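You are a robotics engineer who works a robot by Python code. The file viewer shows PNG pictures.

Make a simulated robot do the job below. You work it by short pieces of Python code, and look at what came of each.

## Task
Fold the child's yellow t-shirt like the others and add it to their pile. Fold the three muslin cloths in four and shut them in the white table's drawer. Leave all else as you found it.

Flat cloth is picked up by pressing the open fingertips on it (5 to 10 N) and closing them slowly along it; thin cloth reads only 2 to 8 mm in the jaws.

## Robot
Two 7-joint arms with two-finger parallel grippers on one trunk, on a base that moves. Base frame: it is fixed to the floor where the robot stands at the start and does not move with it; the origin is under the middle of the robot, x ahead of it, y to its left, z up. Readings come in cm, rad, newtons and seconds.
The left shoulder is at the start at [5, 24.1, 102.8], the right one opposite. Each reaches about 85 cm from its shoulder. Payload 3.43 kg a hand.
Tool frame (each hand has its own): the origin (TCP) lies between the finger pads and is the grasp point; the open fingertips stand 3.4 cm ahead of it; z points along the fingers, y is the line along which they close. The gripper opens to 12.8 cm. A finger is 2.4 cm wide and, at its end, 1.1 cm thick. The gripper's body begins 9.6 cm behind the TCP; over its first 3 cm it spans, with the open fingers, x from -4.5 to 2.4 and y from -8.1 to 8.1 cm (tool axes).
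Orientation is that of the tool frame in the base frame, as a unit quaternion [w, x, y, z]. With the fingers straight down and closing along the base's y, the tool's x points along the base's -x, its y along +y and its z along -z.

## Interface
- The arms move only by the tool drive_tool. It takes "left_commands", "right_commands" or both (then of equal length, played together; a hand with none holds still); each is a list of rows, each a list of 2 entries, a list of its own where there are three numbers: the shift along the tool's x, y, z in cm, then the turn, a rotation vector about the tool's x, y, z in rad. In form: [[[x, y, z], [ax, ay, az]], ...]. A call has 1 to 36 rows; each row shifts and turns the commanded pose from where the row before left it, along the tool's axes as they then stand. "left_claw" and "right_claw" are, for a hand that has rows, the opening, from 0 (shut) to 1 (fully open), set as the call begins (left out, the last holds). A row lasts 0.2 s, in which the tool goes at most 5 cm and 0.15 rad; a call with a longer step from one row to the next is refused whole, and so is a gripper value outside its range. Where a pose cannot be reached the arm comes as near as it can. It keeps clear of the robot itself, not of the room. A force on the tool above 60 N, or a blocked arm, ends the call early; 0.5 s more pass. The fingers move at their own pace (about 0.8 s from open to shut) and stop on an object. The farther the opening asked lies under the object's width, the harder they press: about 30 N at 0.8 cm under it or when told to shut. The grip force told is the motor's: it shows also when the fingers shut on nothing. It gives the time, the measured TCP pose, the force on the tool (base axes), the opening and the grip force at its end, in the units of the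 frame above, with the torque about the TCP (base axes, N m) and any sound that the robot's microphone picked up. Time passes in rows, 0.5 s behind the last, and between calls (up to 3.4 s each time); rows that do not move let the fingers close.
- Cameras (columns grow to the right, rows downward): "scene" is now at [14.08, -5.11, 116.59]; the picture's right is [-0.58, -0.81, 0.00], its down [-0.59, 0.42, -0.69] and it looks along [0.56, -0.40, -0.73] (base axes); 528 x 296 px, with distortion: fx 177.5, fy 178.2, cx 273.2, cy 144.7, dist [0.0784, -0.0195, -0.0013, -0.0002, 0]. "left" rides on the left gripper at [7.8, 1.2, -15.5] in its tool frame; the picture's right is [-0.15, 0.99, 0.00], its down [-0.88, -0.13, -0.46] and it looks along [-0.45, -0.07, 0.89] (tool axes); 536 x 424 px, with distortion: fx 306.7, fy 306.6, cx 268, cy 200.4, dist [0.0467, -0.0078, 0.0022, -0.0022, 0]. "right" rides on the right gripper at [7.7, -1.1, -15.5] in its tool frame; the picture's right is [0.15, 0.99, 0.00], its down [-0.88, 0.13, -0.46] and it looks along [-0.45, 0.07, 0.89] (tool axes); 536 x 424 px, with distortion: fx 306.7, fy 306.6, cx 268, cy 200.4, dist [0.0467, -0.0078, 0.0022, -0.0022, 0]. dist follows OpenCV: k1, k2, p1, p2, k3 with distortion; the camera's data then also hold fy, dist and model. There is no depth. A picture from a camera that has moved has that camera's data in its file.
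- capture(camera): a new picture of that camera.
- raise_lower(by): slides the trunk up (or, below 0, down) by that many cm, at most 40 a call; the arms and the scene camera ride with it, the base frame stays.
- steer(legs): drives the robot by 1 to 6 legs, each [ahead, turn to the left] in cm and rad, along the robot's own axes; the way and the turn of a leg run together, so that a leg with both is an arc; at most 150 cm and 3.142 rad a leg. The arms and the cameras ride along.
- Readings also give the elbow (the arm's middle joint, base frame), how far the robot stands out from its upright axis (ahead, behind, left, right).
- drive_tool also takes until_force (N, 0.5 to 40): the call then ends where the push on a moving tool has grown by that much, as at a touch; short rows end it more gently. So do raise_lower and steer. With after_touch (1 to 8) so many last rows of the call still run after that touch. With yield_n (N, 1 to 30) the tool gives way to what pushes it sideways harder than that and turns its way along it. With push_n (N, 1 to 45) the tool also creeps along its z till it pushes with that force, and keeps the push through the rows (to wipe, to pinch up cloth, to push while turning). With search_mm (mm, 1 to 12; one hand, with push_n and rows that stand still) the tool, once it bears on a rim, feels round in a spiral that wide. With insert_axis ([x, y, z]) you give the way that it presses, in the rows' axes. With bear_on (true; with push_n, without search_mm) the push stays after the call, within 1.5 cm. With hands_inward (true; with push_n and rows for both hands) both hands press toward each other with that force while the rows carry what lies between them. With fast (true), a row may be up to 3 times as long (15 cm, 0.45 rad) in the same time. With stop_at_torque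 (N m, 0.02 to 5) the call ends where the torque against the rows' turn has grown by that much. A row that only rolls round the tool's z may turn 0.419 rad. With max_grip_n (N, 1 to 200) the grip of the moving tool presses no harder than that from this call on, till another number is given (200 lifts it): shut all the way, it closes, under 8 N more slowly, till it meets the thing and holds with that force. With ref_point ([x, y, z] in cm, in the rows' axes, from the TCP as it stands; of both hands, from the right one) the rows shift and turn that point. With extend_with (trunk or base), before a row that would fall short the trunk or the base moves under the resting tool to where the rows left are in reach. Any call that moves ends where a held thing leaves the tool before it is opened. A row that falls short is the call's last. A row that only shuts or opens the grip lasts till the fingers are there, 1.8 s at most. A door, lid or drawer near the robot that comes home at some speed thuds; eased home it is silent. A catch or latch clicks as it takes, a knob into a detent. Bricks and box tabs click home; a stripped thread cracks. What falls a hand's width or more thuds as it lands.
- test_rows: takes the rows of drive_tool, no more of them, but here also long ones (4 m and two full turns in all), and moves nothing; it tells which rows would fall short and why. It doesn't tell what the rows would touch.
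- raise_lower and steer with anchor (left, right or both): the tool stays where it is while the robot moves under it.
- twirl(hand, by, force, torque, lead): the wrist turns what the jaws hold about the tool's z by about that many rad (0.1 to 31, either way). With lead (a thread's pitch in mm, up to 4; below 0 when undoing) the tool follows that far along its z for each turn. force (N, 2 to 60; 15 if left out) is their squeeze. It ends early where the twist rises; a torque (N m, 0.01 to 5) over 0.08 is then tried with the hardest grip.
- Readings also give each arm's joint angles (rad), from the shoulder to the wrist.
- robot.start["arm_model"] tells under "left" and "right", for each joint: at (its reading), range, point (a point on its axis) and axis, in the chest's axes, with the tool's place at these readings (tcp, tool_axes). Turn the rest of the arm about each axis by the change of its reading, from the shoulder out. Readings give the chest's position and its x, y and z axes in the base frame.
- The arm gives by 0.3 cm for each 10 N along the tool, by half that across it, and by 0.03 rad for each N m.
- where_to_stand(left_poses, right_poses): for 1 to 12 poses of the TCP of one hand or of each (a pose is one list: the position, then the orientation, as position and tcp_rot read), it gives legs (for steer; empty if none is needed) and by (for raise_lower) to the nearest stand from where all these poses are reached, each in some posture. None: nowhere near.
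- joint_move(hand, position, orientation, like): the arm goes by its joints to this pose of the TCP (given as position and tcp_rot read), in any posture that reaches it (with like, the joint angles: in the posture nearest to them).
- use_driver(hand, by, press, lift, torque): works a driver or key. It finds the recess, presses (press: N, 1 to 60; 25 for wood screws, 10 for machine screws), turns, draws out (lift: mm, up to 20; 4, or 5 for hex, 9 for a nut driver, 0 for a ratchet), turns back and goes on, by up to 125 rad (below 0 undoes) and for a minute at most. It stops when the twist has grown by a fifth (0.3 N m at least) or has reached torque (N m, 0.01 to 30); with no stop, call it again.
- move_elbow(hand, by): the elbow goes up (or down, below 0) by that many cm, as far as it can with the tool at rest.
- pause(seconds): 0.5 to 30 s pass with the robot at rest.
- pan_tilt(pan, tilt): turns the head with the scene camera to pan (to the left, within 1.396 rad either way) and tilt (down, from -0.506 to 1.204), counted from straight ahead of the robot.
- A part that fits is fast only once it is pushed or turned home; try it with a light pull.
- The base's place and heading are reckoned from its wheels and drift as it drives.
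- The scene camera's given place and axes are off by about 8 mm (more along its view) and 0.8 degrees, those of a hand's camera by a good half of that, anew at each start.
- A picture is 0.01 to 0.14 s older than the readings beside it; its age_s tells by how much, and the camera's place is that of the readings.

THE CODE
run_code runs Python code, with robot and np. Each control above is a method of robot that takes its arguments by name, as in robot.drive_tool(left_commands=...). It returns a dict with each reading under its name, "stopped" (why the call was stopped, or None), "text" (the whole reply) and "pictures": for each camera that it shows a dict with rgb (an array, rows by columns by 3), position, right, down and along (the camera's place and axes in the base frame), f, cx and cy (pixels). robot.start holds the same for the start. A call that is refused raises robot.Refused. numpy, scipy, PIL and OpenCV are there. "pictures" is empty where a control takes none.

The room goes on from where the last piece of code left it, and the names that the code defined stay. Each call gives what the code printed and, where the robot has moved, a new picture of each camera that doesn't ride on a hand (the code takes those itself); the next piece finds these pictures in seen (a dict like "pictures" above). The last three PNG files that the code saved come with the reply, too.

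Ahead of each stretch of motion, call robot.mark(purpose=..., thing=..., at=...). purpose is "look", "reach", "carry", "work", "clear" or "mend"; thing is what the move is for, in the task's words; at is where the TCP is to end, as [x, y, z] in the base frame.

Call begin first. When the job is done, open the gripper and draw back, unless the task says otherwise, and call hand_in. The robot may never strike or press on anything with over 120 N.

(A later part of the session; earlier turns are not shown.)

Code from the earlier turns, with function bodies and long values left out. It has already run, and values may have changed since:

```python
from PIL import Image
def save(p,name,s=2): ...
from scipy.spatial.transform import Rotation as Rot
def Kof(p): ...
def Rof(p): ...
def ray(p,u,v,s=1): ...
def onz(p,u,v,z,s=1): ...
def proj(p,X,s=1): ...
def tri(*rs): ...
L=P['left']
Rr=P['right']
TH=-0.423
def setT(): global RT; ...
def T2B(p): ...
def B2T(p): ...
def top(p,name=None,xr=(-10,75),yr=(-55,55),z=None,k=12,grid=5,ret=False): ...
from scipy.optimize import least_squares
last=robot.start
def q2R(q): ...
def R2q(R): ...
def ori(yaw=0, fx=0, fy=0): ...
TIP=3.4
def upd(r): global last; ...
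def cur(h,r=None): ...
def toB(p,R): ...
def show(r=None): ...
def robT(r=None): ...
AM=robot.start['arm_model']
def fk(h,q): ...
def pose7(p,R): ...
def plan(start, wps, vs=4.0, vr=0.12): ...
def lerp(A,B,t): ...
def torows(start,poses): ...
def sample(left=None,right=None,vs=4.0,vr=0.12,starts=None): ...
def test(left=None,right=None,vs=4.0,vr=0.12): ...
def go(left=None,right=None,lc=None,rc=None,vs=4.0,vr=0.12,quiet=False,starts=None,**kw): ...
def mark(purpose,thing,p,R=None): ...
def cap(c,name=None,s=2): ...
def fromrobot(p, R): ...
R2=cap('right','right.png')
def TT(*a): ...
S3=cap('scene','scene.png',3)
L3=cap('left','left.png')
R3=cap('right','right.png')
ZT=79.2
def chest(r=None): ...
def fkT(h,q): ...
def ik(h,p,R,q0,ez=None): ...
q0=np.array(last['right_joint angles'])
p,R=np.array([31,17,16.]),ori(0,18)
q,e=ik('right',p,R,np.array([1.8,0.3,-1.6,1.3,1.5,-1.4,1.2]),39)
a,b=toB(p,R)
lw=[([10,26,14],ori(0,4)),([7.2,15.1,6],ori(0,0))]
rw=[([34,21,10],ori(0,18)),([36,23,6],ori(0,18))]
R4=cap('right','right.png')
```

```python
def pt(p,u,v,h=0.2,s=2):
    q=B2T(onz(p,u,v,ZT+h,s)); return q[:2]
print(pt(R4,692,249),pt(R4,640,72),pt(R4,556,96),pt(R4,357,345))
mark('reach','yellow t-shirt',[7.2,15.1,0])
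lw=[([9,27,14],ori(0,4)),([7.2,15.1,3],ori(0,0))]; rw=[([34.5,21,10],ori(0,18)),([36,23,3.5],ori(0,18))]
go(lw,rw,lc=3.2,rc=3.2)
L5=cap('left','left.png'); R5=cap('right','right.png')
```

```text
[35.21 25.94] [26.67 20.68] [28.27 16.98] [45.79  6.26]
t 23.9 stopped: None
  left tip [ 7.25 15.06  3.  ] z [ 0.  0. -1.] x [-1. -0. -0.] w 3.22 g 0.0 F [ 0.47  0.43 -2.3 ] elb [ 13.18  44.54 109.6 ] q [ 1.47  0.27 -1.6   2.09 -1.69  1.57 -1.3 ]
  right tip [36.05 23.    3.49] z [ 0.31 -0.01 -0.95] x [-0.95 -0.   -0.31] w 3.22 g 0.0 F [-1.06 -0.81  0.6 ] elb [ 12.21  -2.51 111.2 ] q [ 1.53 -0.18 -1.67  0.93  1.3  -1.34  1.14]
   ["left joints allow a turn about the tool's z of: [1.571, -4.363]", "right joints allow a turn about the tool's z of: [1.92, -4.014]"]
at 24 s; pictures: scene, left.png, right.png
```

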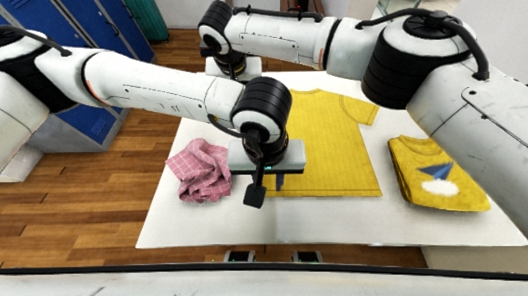

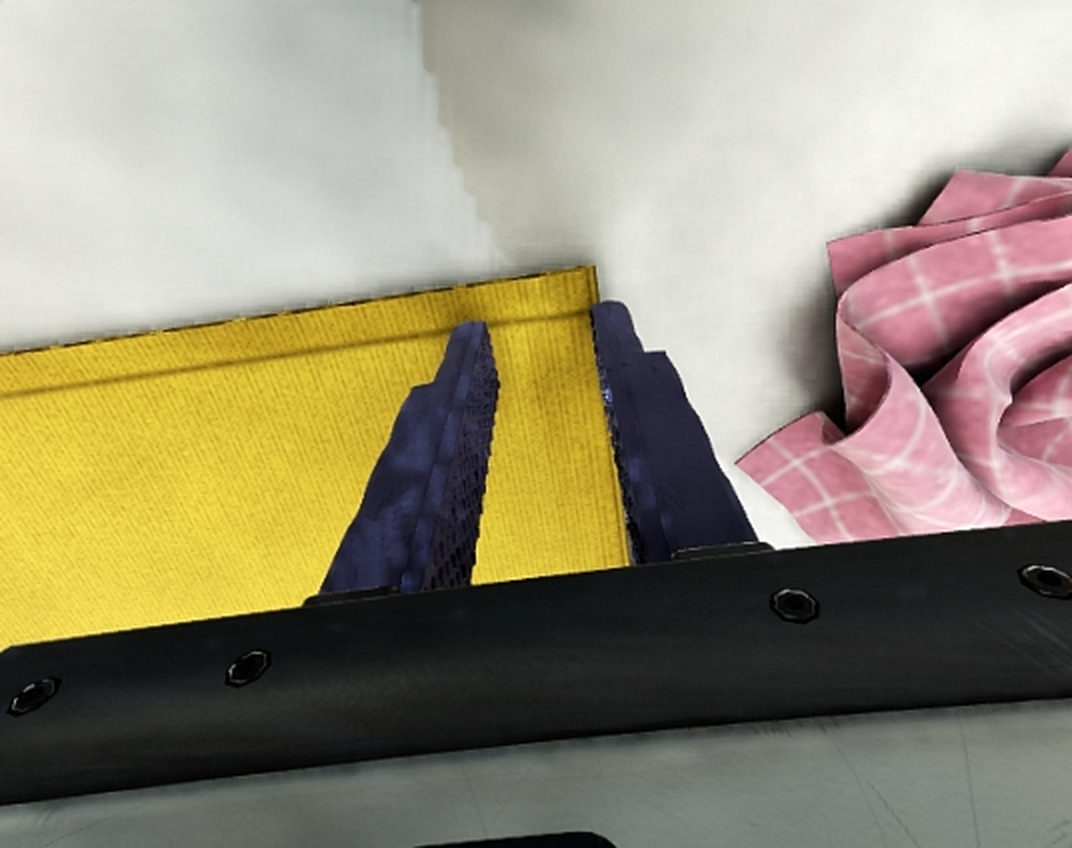

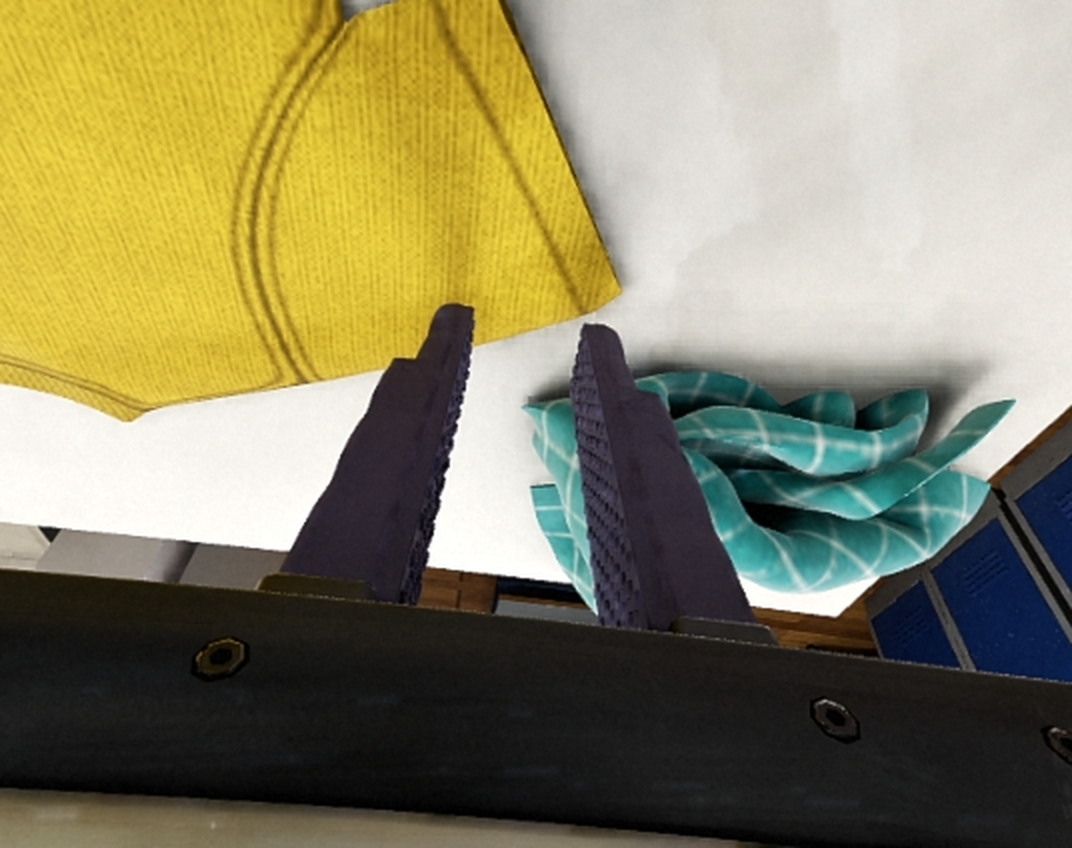

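```python
def toolpt(h,v,r=None):
    r=r or last; return np.array(r[h+'_position'])+q2R(r[h+'_tcp_rot']).apply(v)
r0=robot.start
for h,p in (('left',L),('right',Rr)):
    print(h,[proj(p,toolpt(h,[x,y,3.4],r0),2)[0] for y in (-6.4,6.4) for x in (1.2,-1.2)])
for h,p in (('left',L5),('right',R5)):
    print(h,[proj(p,toolpt(h,[x,y,3.4]),2)[0] for y in (-1.61,1.61) for x in (1.2,-1.2)])
print('hem',pt(L5,595,266),TT((L5,595,266,2),(L3,109,215,2)))
print('slv',pt(R5,622,291),TT((R5,622,291,2),(R4,692,249,2)),TT((R5,345,20,2),(R4,556,96,2),(R2,980,499,2)),TT((R5,133,420,2),(R4,357,345,2),(R3,667,601,2)))
Image.fromarray(np.vstack([L['rgb'][120:220,140:420],Rr['rgb'][120:220,120:400]])).resize((1400,1000),Image.LANCZOS).save('c1.png')
```

```text
left [array([339.27, 343.64]), array([359.53, 407.44]), array([731.56, 288.81]), array([731.69, 358.08])]
right [array([338.53, 289.2 ]), array([338.54, 358.72]), array([731.54, 344.99]), array([711.48, 408.68])]
left [array([482.32, 323.5 ]), array([495.36, 388.99]), array([580.47, 309.77]), array([588.54, 376.64])]
right [array([490.94, 310.85]), array([483.02, 377.7 ]), array([589.2 , 324.77]), array([576.3 , 390.18])]
hem [ 5.46 17.43] (array([ 5.34, 17.38, 80.32]), [0.13, 0.13])
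slv [35.38 25.94] (array([34.86, 25.76, 80.1 ]), [0.05, 0.05]) (array([26.29, 17.64, 83.31]), [0.78, 1.02, 1.58]) (array([44.79,  6.6 , 80.66]), [0.02, 0.1, 0.08])
at 24 s; pictures: c1.png
```

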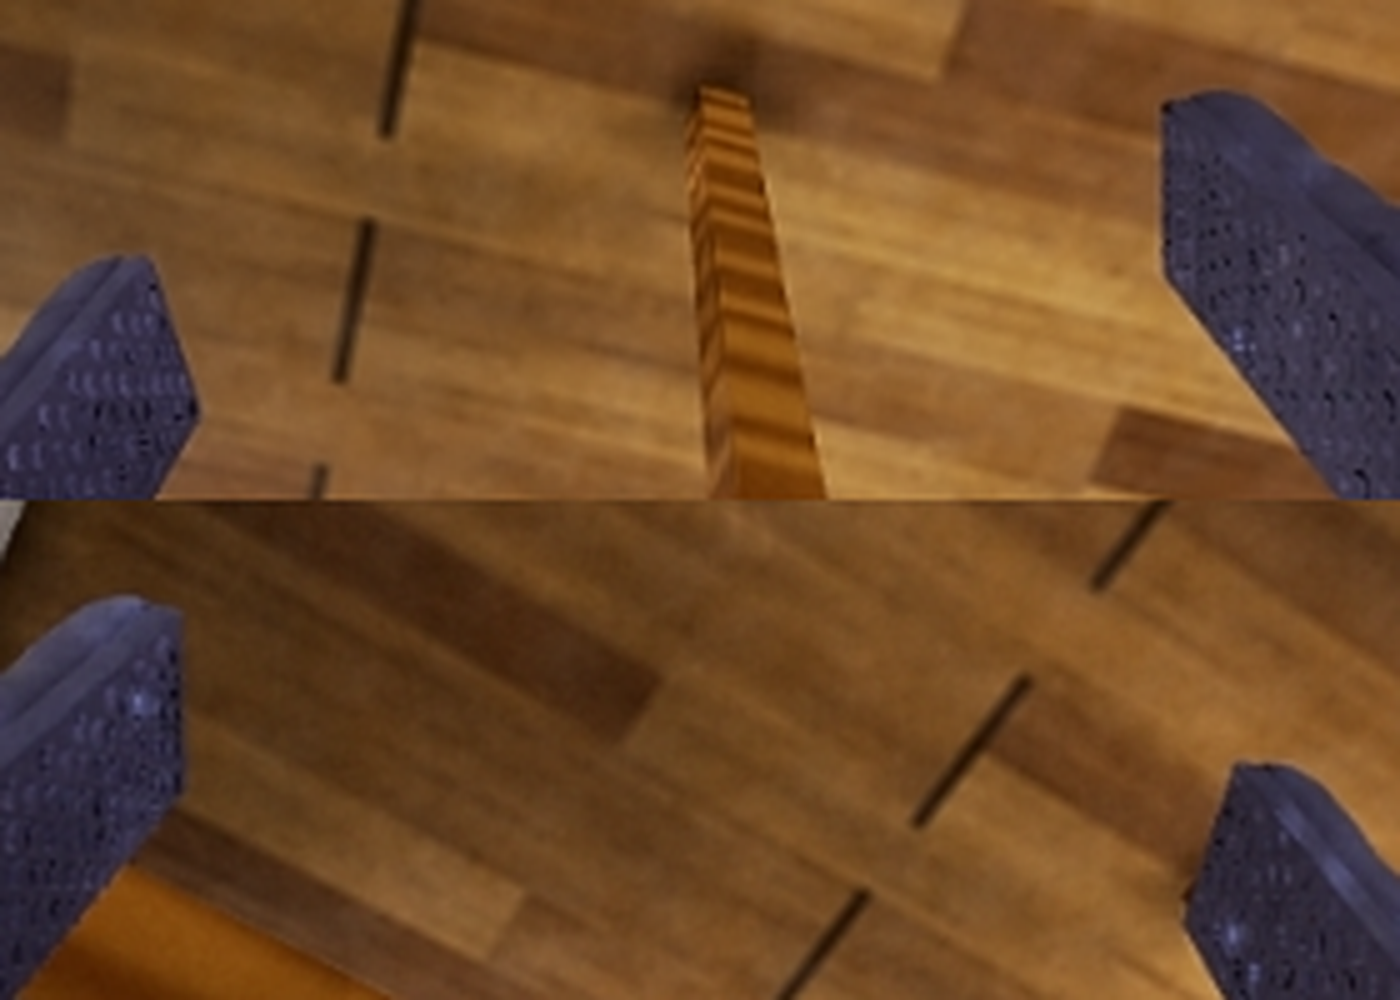

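```python
CAL={c:np.zeros(6) for c in ('scene','left','right')}
def fix(p,c,x=None):
    x=CAL[c] if x is None else x
    R0=Rof(p.get('raw',p)); q=dict(p); q['raw']=p.get('raw',p)
    R=R0@Rot.from_rotvec(x[3:]).as_matrix()
    q['position']=np.array(q['raw']['position'])+R0@x[:3]; q['right'],q['down'],q['along']=R.T
    return q
known=[]  # cam, pic, base point fn, uv, s
for h,p,uvs in (('left',L,[(340.4,343.2),(360,404.8),(745.6,281.6),(745.6,349.2)]),('right',Rr,[(313.2,284),(313.2,358),(734,346.4),(713.6,408)])):
    for (y,x),uv in zip([(y,x) for y in (-6.5,6.5) for x in (1.2,-1.2)],uvs): known.append((h,p,toolpt(h,[x,y,3.4],r0),uv,2))
for h,p,uvs in (('left',L5,[(486,323),(592,305)]),('right',R5,[(473,308),(583,325)])):
    for y,uv in zip((-1.71,1.71),uvs): known.append((h,p,toolpt(h,[1.2,y,3.4]),uv,2))
s_,l_,r_='scene','left','right'
tracks={'hemL':[(s_,S3,785,589,3),(l_,L3,109,215,2),(r_,R3,1012,217,2),(l_,L5,595,266,2)],
'hemR':[(s_,S3,1149,587,3),(r_,R3,500,148,2)],
'slvL':[(s_,S3,715,327,3),(l_,L3,406,529,2),(r_,R4,692,249,2),(r_,R5,622,291,2)],
'slvLlow':[(s_,S3,753,383,3),(r_,R4,640,72,2)],
'pitL':[(s_,S3,790,371,3),(r_,R4,556,96,2),(r_,R5,345,20,2)],
'slvR':[(s_,S3,1138,319,3),(r_,R3,362,495,2)],
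'slvRlow':[(s_,S3,1116,377,3),(r_,R3,426,432,2)],
'neckL':[(s_,S3,870,267,3),(r_,R3,667,601,2),(r_,R4,357,345,2),(r_,R5,133,420,2)],
'neckR':[(s_,S3,953,264,3),(r_,R3,565,591,2)],
'p1':[(s_,S3,736,494,3),(l_,L3,253,329,2),(r_,R3,999,352,2),(l_,L5,735,463,2)],
'p2':[(s_,S3,496,485,3),(l_,L3,584,298,2)],
't1':[(s_,S3,586,314,3),(r_,R4,936,314,2),(r_,R5,1015,401,2),(l_,L3,565,524,2)]}
flat=['hemL','hemR','slvL','slvLlow','pitL','slvR','slvRlow','neckL','neckR']
def bundle(zs=None):
    names=list(tracks); X0=np.array([tri(*[ray(p,u,v,s) for c,p,u,v,s in tracks[n]])[0] for n in names])
    def f(x):
        C={c:x[6*i:6*i+6] for i,c in enumerate((s_,l_,r_))}; z=x[18]; X=x[19:].reshape(-1,3); e=[]
        for c in C:
            k=1 if c==s_ else .6
            e+=list(C[c]/(k*np.array([.6,.6,1.2,.012,.012,.012])))
        for c,p,W,uv,s in known: e+=list((proj(fix(p,c,C[c]),W,s)[0]-uv)/s/1.0)
        for n,W in zip(names,X):
            for c,p,u,v,s in tracks[n]: e+=list((proj(fix(p,c,C[c]),W,s)[0]-[u,v])/s/0.8)
            if n in flat: e.append((W[2]-z)/.1)
        if zs: e.append((z-zs)/.1)
        return np.array(e)
    s=least_squares(f,np.r_[np.zeros(18),79.5,X0.ravel()])
    for i,c in enumerate((s_,l_,r_)): CAL[c]=s.x[6*i:6*i+6]; print(c,CAL[c][:3],np.degrees(CAL[c][3:]))
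    print('z',s.x[18],'rms',np.sqrt(np.mean(s.fun**2)))
    for n,W in zip(names,s.x[19:].reshape(-1,3)): print(n,B2T(W))
bundle()
```

```text
scene [0.25 0.08 0.13] [-0.12 -0.28 -0.04]
left [-0.11  0.18  0.34] [ 0.27 -0.39  0.43]
right [ 0.21 -0.14  1.01] [-0.24  0.38 -0.06]
z 80.16154949836957 rms 0.5370125491630334
hemL [ 5.36 17.13 80.18]
hemR [  5.4  -12.92  80.15]
slvL [35.02 26.   80.16]
slvLlow [26.91 20.9  80.17]
pitL [28.44 17.37 80.17]
slvR [ 35.01 -21.78  80.15]
slvRlow [ 27.1  -16.69  80.18]
neckL [45.19  7.29 80.13]
neckR [45.29 -2.79 80.16]
p1 [14.1  21.78 80.16]
p2 [15.85 44.2  79.81]
t1 [36.12 39.95 81.49]
at 24 s; pictures: none, as the robot has not moved
```

```python
ZT=79.8
def cap(c,name=None,s=2):
    p=fix(robot.capture(camera=c)['pictures'][c],c)
    if name: save(p,name,s)
    return p
go([([6.9,15.0,1.0],ori()),([6.9,15.0,-0.8],ori())],[([34.6,23.1,1.37],ori(0,18)),([34.6,23.1,-0.43],ori(0,18))],vs=0.5,until_force=5)
L6=cap('left','left.png'); R6=cap('right','right.png')
```

```text
t 25.9 stopped: stopped in row 7 (left hand): the force on the tool changed by as much as was asked; the commanded pose now lies on the row's line, as far along as the tool got
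  left tip [ 6.88 15.02  0.51] z [-0.01 -0.   -1.  ] x [-1.    0.    0.01] w 3.22 g 0.1 F [ 0.03 -1.52  1.  ] elb [ 13.    44.45 108.5 ] q [ 1.43  0.27 -1.64  2.08 -1.73  1.54 -1.31]
  right tip [34.58 23.02  0.82] z [ 0.31  0.   -0.95] x [-0.95 -0.   -0.31] w 3.22 g 0.1 F [-0.22 -0.98  0.7 ] elb [ 12.3   -3.45 110.1 ] q [ 1.49 -0.15 -1.68  1.02  1.26 -1.32  1.21]
   ["left joints allow a turn about the tool's z of: [1.571, -4.363]", "right joints allow a turn about the tool's z of: [1.92, -4.189]", "stopped in row 7 (left hand): the force on the tool changed by as much as was asked; the commanded pose now lies on the row's line, as far along as the tool got"]
at 26 s; pictures: scene, left.png, right.png
```

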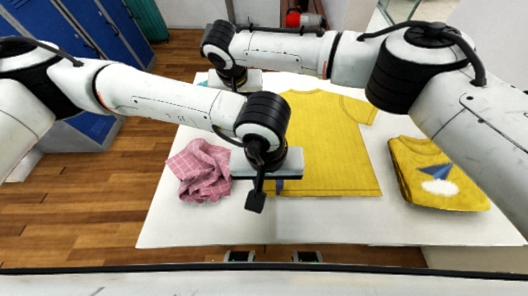

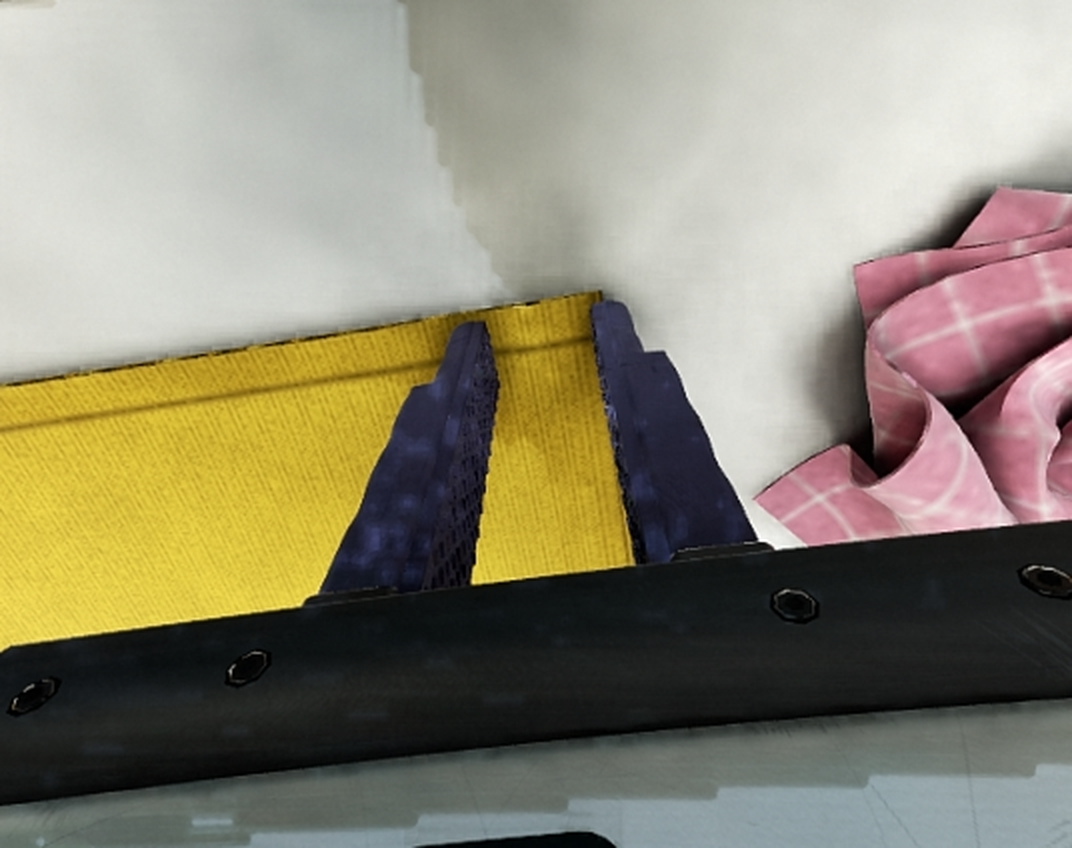

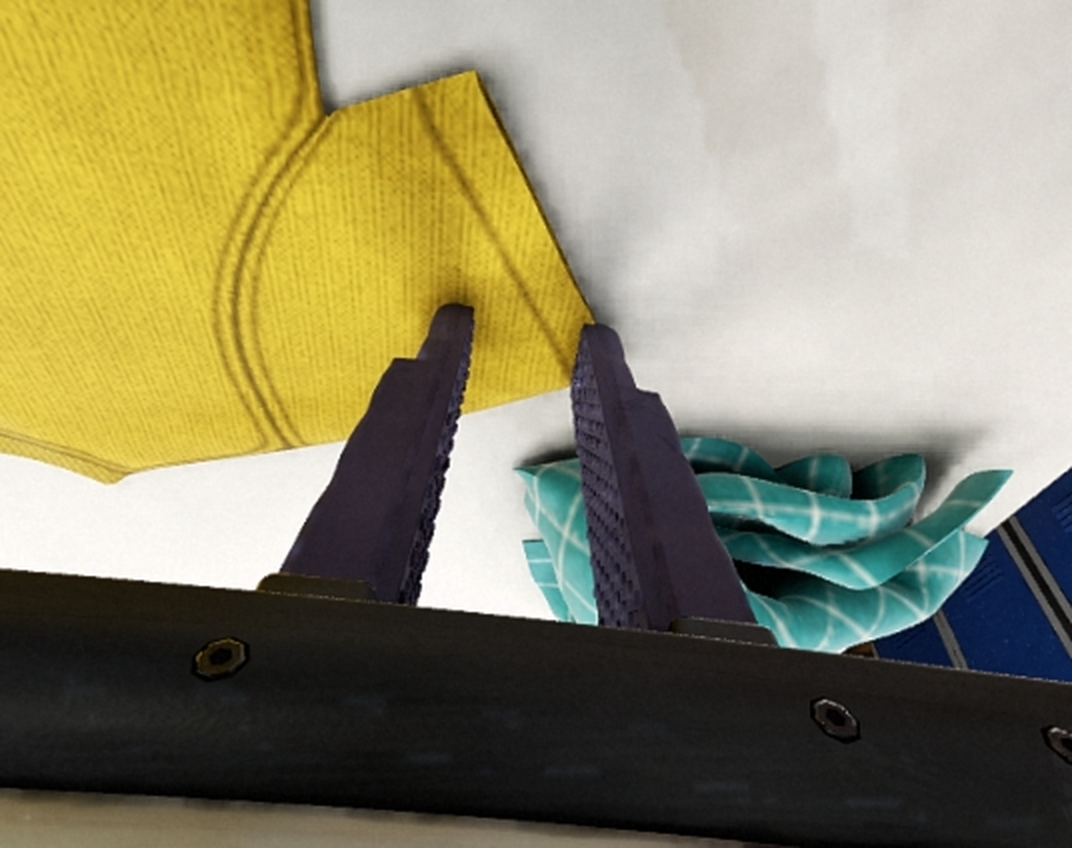

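```python
Z6=[[0,0,0],[0,0,0]]
def shiftrows(h,d,n,pad=0):
    p,R=cur(h); v=R.inv().apply(np.array(d,float))/n
    return [[[float(x) for x in v],[0,0,0]] for _ in range(n)]+[Z6]*pad
def extra(r): 
    e=[l for l in r['text'].split('\n') if not l.startswith(('left_','right_','time_s','trunk','robot x','stands','chest','head','left joints','right joints'))]
    if e: print('  ',e)
mark('work','yellow t-shirt',[6.9,14,0])
r=upd(robot.drive_tool(left_commands=[Z6]*4,right_commands=[Z6]*4,push_n=7)); show(); extra(r)
r=upd(robot.drive_tool(left_commands=[Z6]+shiftrows('left',[0,-1.2,0],3,2),right_commands=[Z6]+shiftrows('right',[0,-1.2,0],3,2),push_n=7,left_claw=0,right_claw=0,max_grip_n=20)); show(); extra(r)
L6=cap('left','left.png'); R6=cap('right','right.png')
```

```text
t 26.9 stopped: None
  left tip [ 6.87 15.    0.43] z [-0. -0. -1.] x [-1.  0.  0.] w 3.2 g 0.1 F [0.42 0.52 8.3 ] elb [ 12.96  44.54 108.4 ] q [ 1.43  0.27 -1.64  2.08 -1.74  1.54 -1.31]
  right tip [34.64 23.04  0.75] z [ 0.31  0.   -0.95] x [-0.95  0.   -0.31] w 3.21 g 0.0 F [-1.18 -1.52  5.8 ] elb [ 12.26  -3.36 110.  ] q [ 1.49 -0.15 -1.68  1.01  1.26 -1.32  1.21]
t 29.7 stopped: None
  left tip [ 6.83 13.88  0.45] z [ 0. -0. -1.] x [-1.  0. -0.] w 0.43 g 18.5 F [1.17 1.3  7.  ] elb [ 13.22  43.24 108.4 ] q [ 1.43  0.23 -1.64  2.05 -1.74  1.54 -1.3 ]
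  right tip [34.68 22.06  0.75] z [ 0.31  0.01 -0.95] x [-0.95 -0.   -0.31] w 0.24 g 18.2 F [-1.09  1.7   7.2 ] elb [ 12.48  -4.58 110.  ] q [ 1.49 -0.11 -1.68  1.05  1.25 -1.32  1.21]
at 30 s; pictures: scene, left.png, right.png
```

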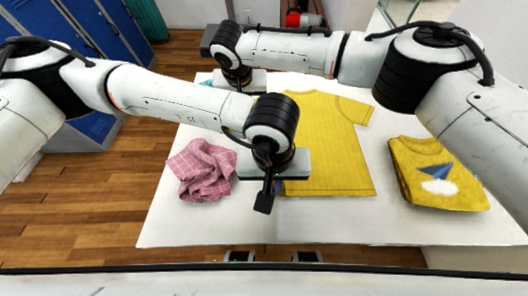

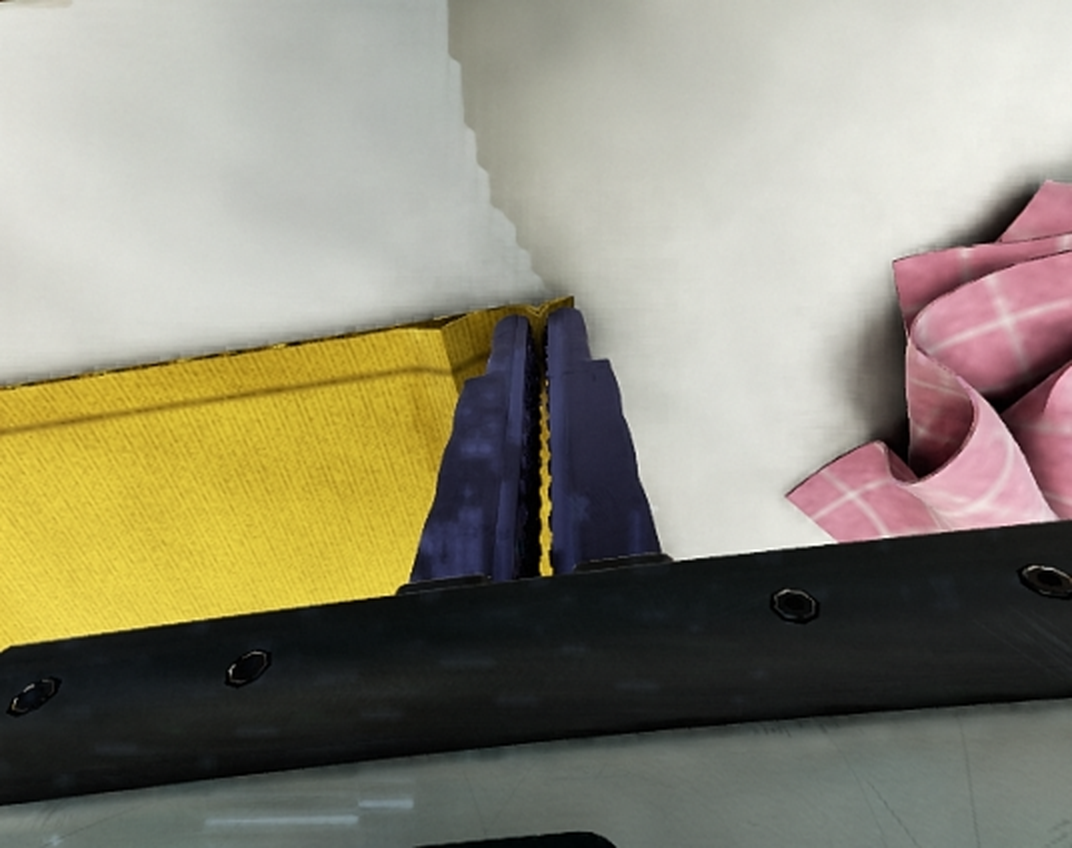

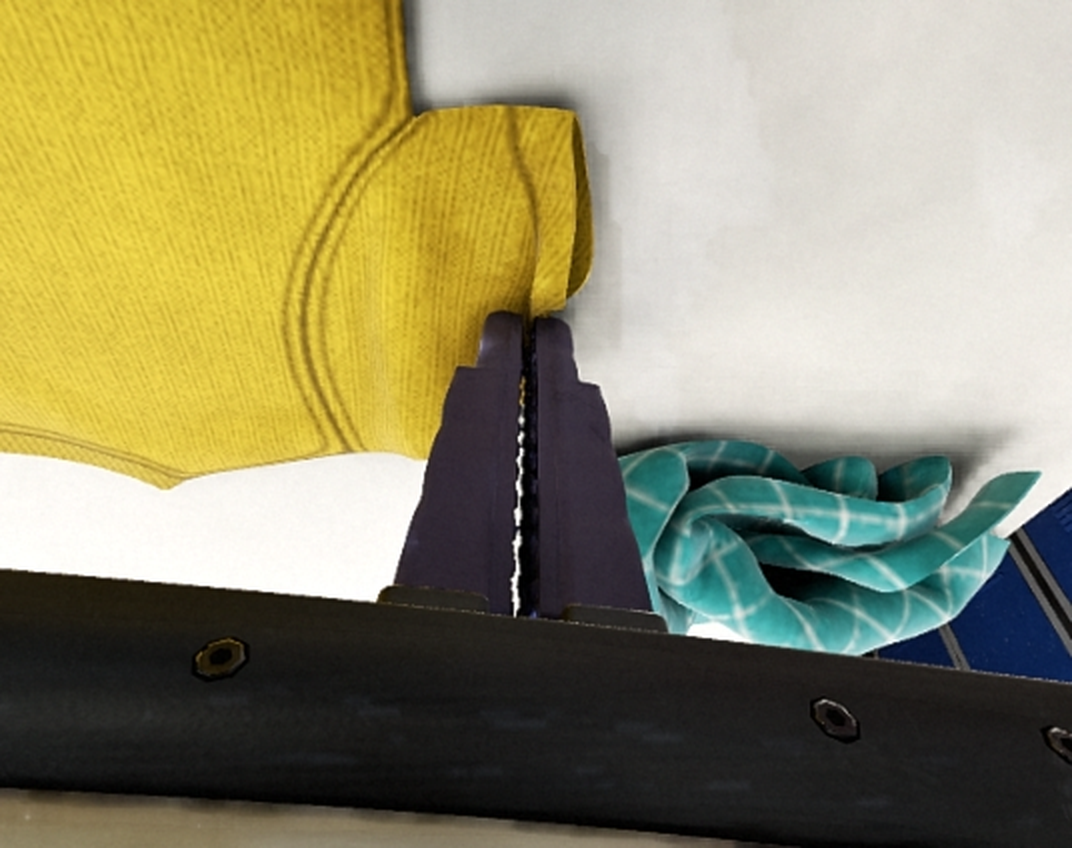

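```python
S5=cap('scene')
print(pt(S5,376.5,195.5,.35,1),pt(S5,374,106,.35,1))
mark('work','yellow t-shirt',[6.9,10,1.8])
lw=[([6.9,14,2.2],ori(0,0,3)),([6.9,12.8,3.4],ori(0,0,10)),([6.9,11.2,3.0],ori(0,0,17)),([6.9,10.0,2.0],ori(0,0,22))]
rw=[([34.7,20.5,5],ori(0,18,3)),([34.7,14,9],ori(0,18,14)),([34.7,7,7],ori(0,18,25)),([34.7,2.5,2.6],ori(0,18,32))]
test(lw,rw)
go(lw,rw,vs=2.0)
L6=cap('left','left.png'); R6=cap('right','right.png'); S5=cap('scene','scene.png',3)
```

```text
[  5.22 -11.32] [ 35.36 -20.2 ]
7 rows: every row is in reach
t 33.8 stopped: None
  left tip [6.89 9.96 1.64] z [-0.01  0.37 -0.93] x [-1.   -0.    0.01] w 0.43 g 18.8 F [0.41 0.3  2.  ] elb [ 12.28  29.   111.9 ] q [ 1.55 -0.24 -1.75  1.56 -1.49  1.76 -1.32]
  right tip [34.68  2.26  2.24] z [ 0.3   0.52 -0.8 ] x [-0.95  0.09 -0.3 ] w 0.23 g 18.4 F [-0.79 -0.68  0.3 ] elb [  3.58 -30.85 106.1 ] q [ 1.26  0.81 -1.41  1.59  1.58 -0.9   0.67]
   ["left joints allow a turn about the tool's z of: [1.571, -4.363]", "right joints allow a turn about the tool's z of: [2.269, -3.665]"]
at 34 s; pictures: scene, left.png, right.png, scene.png
```

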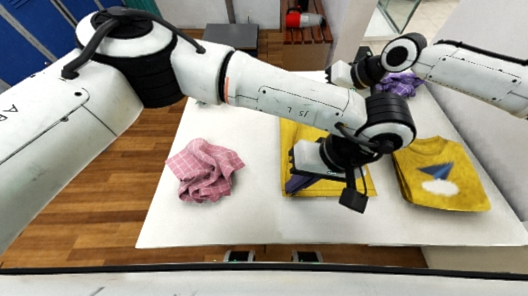

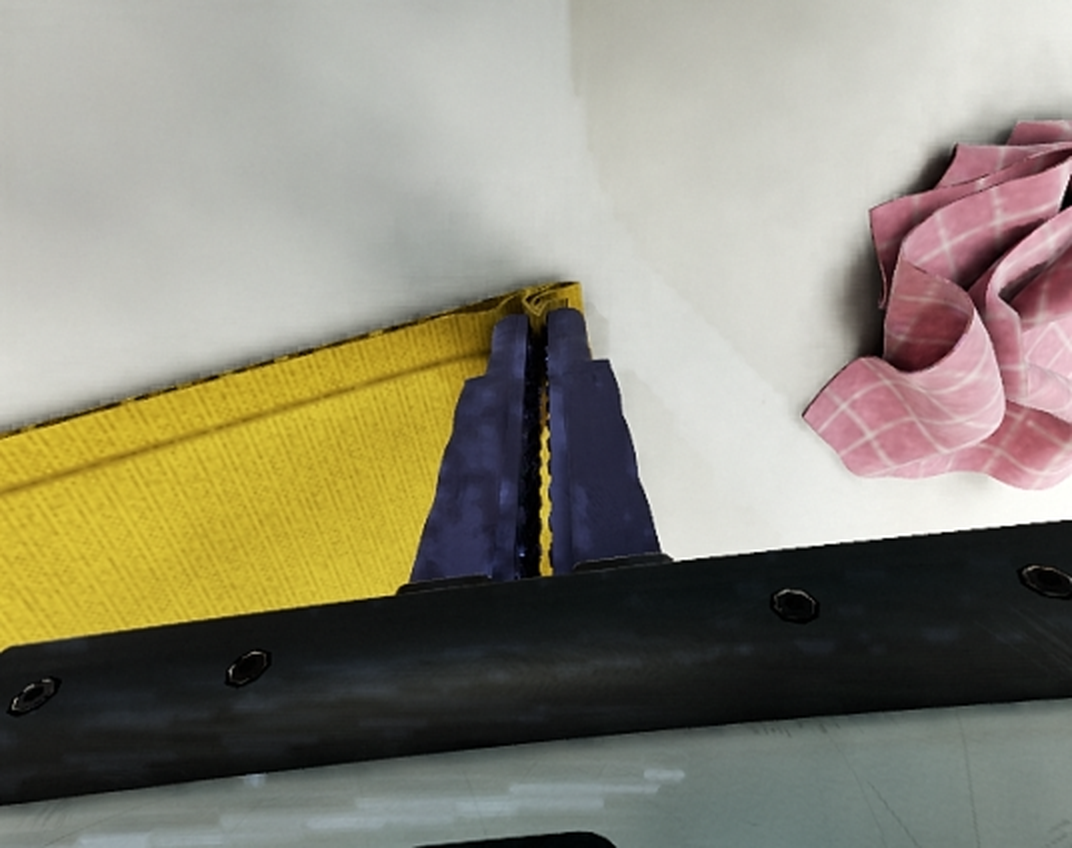

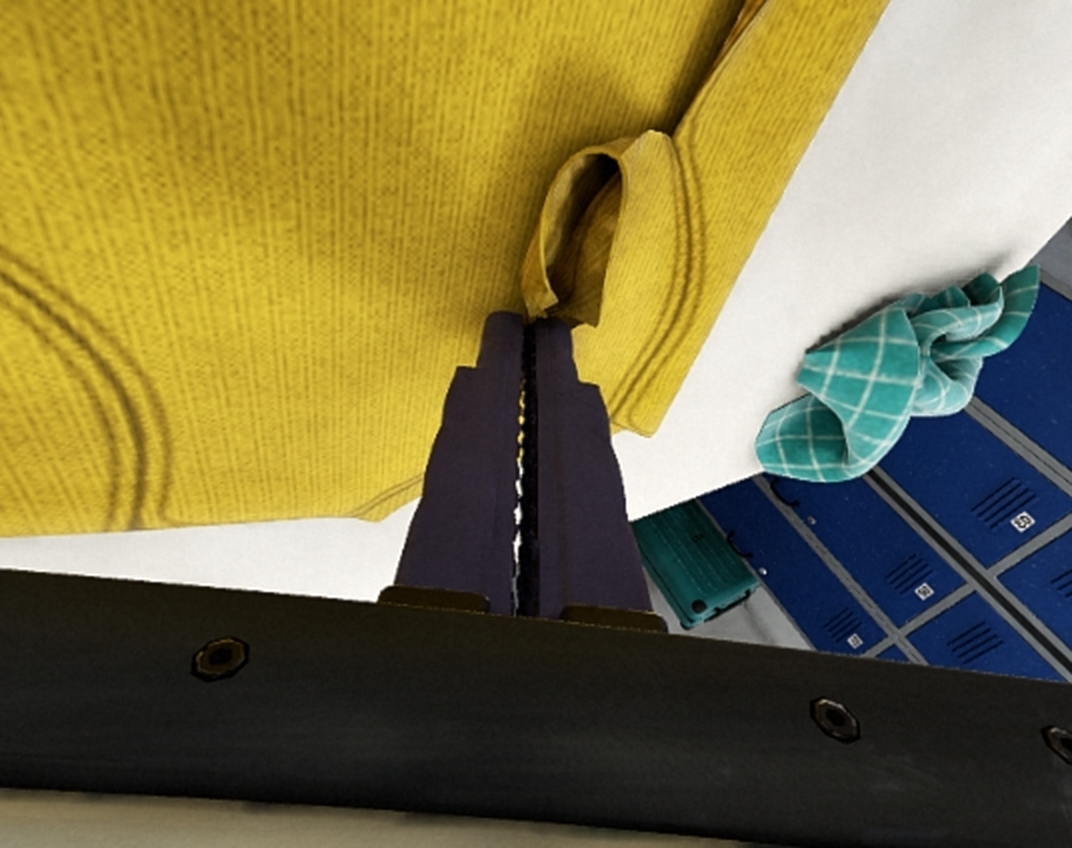

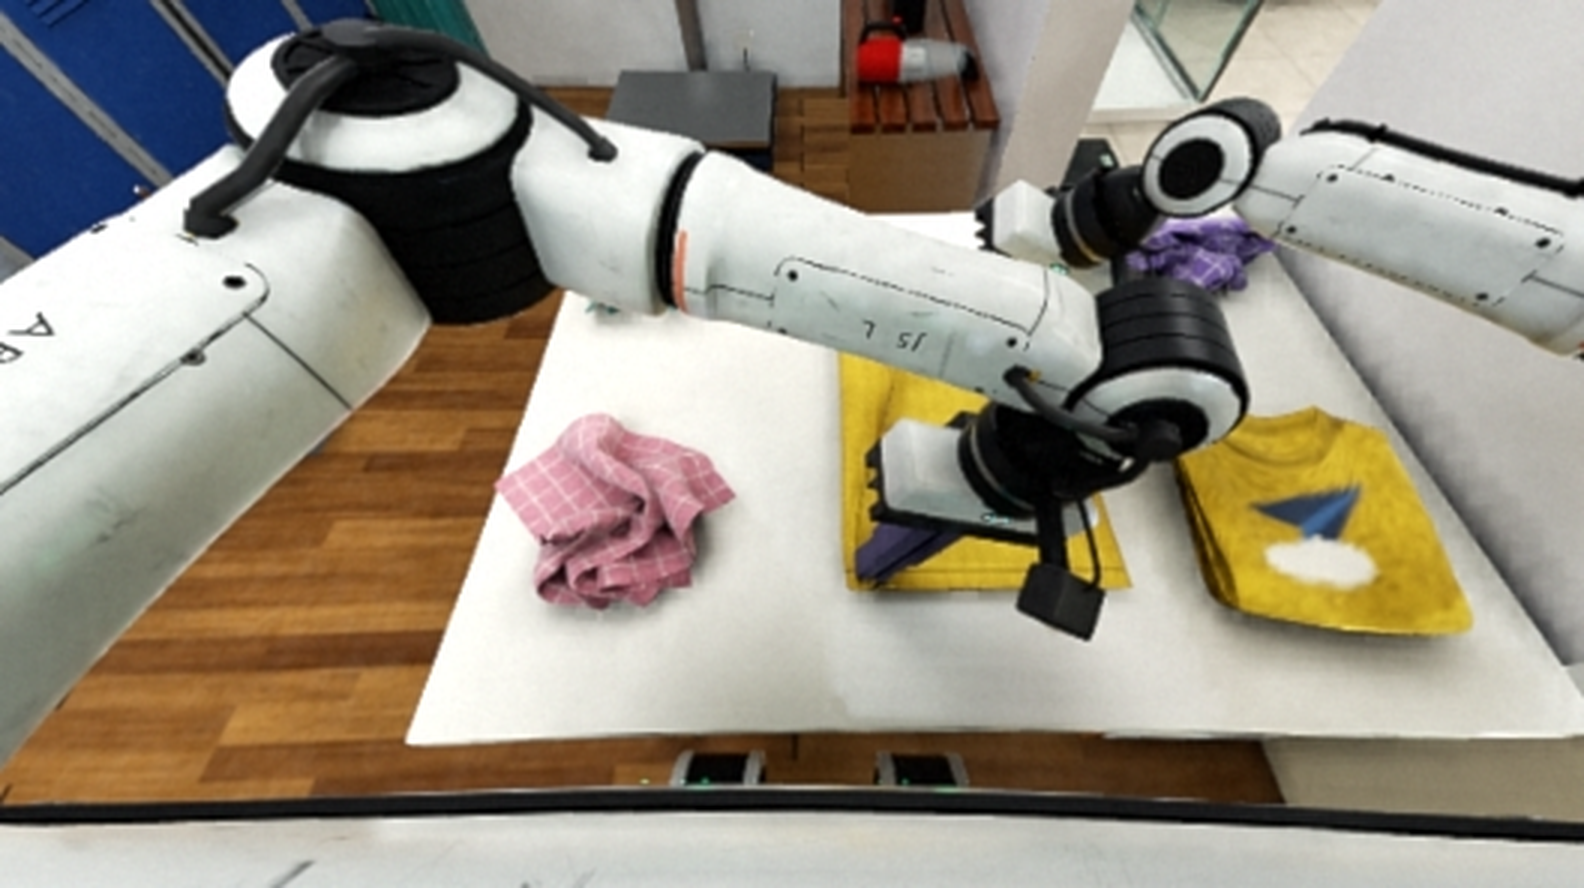

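```python
print(pt(S5,848,588,.7,3),pt(S5,841,355,.7,3),pt(L6,581,283,.9),pt(R6,652,436,.7),pt(R6,888,0,.7),'right edge',pt(S5,1131,587,.35,3),'neck',pt(R6,375,521,.35))
Image.fromarray(L6['rgb'][120:190,220:320]).resize((1000,700),Image.LANCZOS).save('c1.png')
```

```text
[ 5.21 11.91] [30.56 11.61] [ 5.35 11.89] [44.32 13.26] [24.52 12.97] right edge [  5.29 -11.33] neck [45.   -1.36]
at 34 s; pictures: c1.png
```

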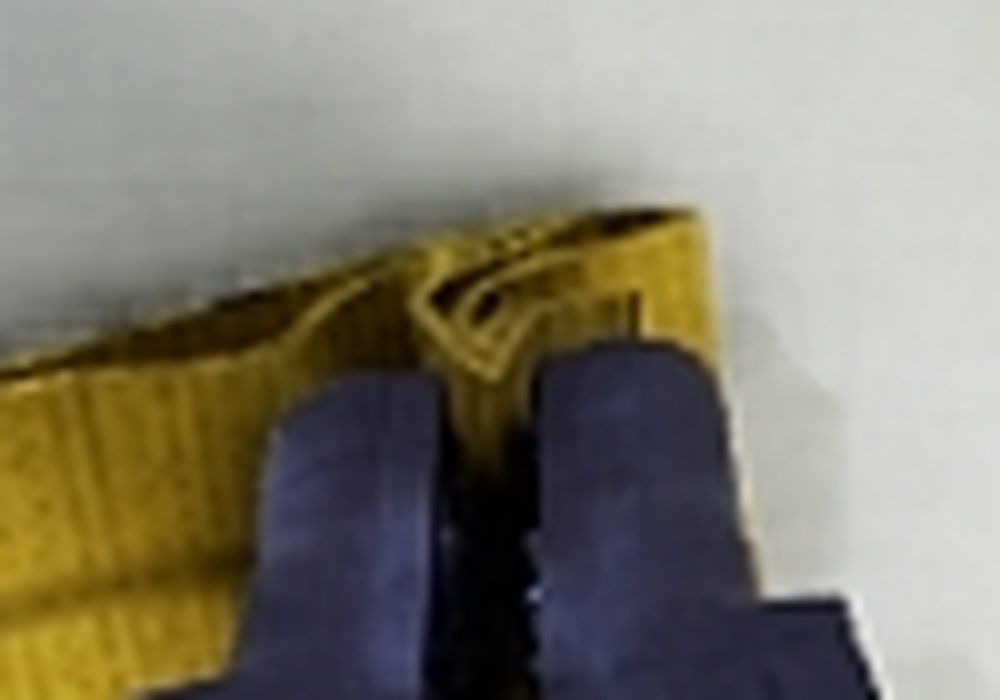

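```python
mark('clear','yellow t-shirt',[8,6,12])
lw=[([6.9,9.8,1.9],ori(0,0,21)),([6.9,7.0,2.1],ori(0,0,13)),([7.5,5,6],ori(0,0,5)),([9,6,13],ori(0,0,0))]
rw=[([34.7,2.1,2.5],ori(0,18,32)),([34.7,-1.5,2.8],ori(0,18,28)),([34.7,-4,7],ori(0,18,16)),([34,-8,14],ori(0,16,0))]
test(lw,rw)
r=upd(robot.drive_tool(left_commands=[Z6],right_commands=[Z6],left_claw=1.8/12.8,right_claw=1.8/12.8))
go(lw,rw,vs=2.0)
L6=cap('left','left.png'); R6=cap('right','right.png'); S5=cap('scene','scene.png',3)
```

```text
6 rows: every row is in reach
t 41.6 stopped: None
  left tip [ 8.99  6.03 13.01] z [ 0.  0. -1.] x [-1.  0. -0.] w 1.83 g 0.2 F [ 0.52 -1.41 -3.  ] elb [ 13.44  35.44 116.5 ] q [ 1.69 -0.02 -1.45  1.74 -1.44  1.68 -1.35]
  right tip [33.99 -8.01 14.11] z [ 0.28 -0.   -0.96] x [-0.96 -0.   -0.28] w 1.83 g 0.0 F [-0.84  0.17  0.2 ] elb [  5.79 -29.19 115.3 ] q [ 1.67  0.73 -1.49  1.61  1.44 -1.54  0.85]
   ["left joints allow a turn about the tool's z of: [1.571, -4.887]", "right joints allow a turn about the tool's z of: [2.094, -3.84]"]
at 42 s; pictures: scene, left.png, right.png, scene.png
```

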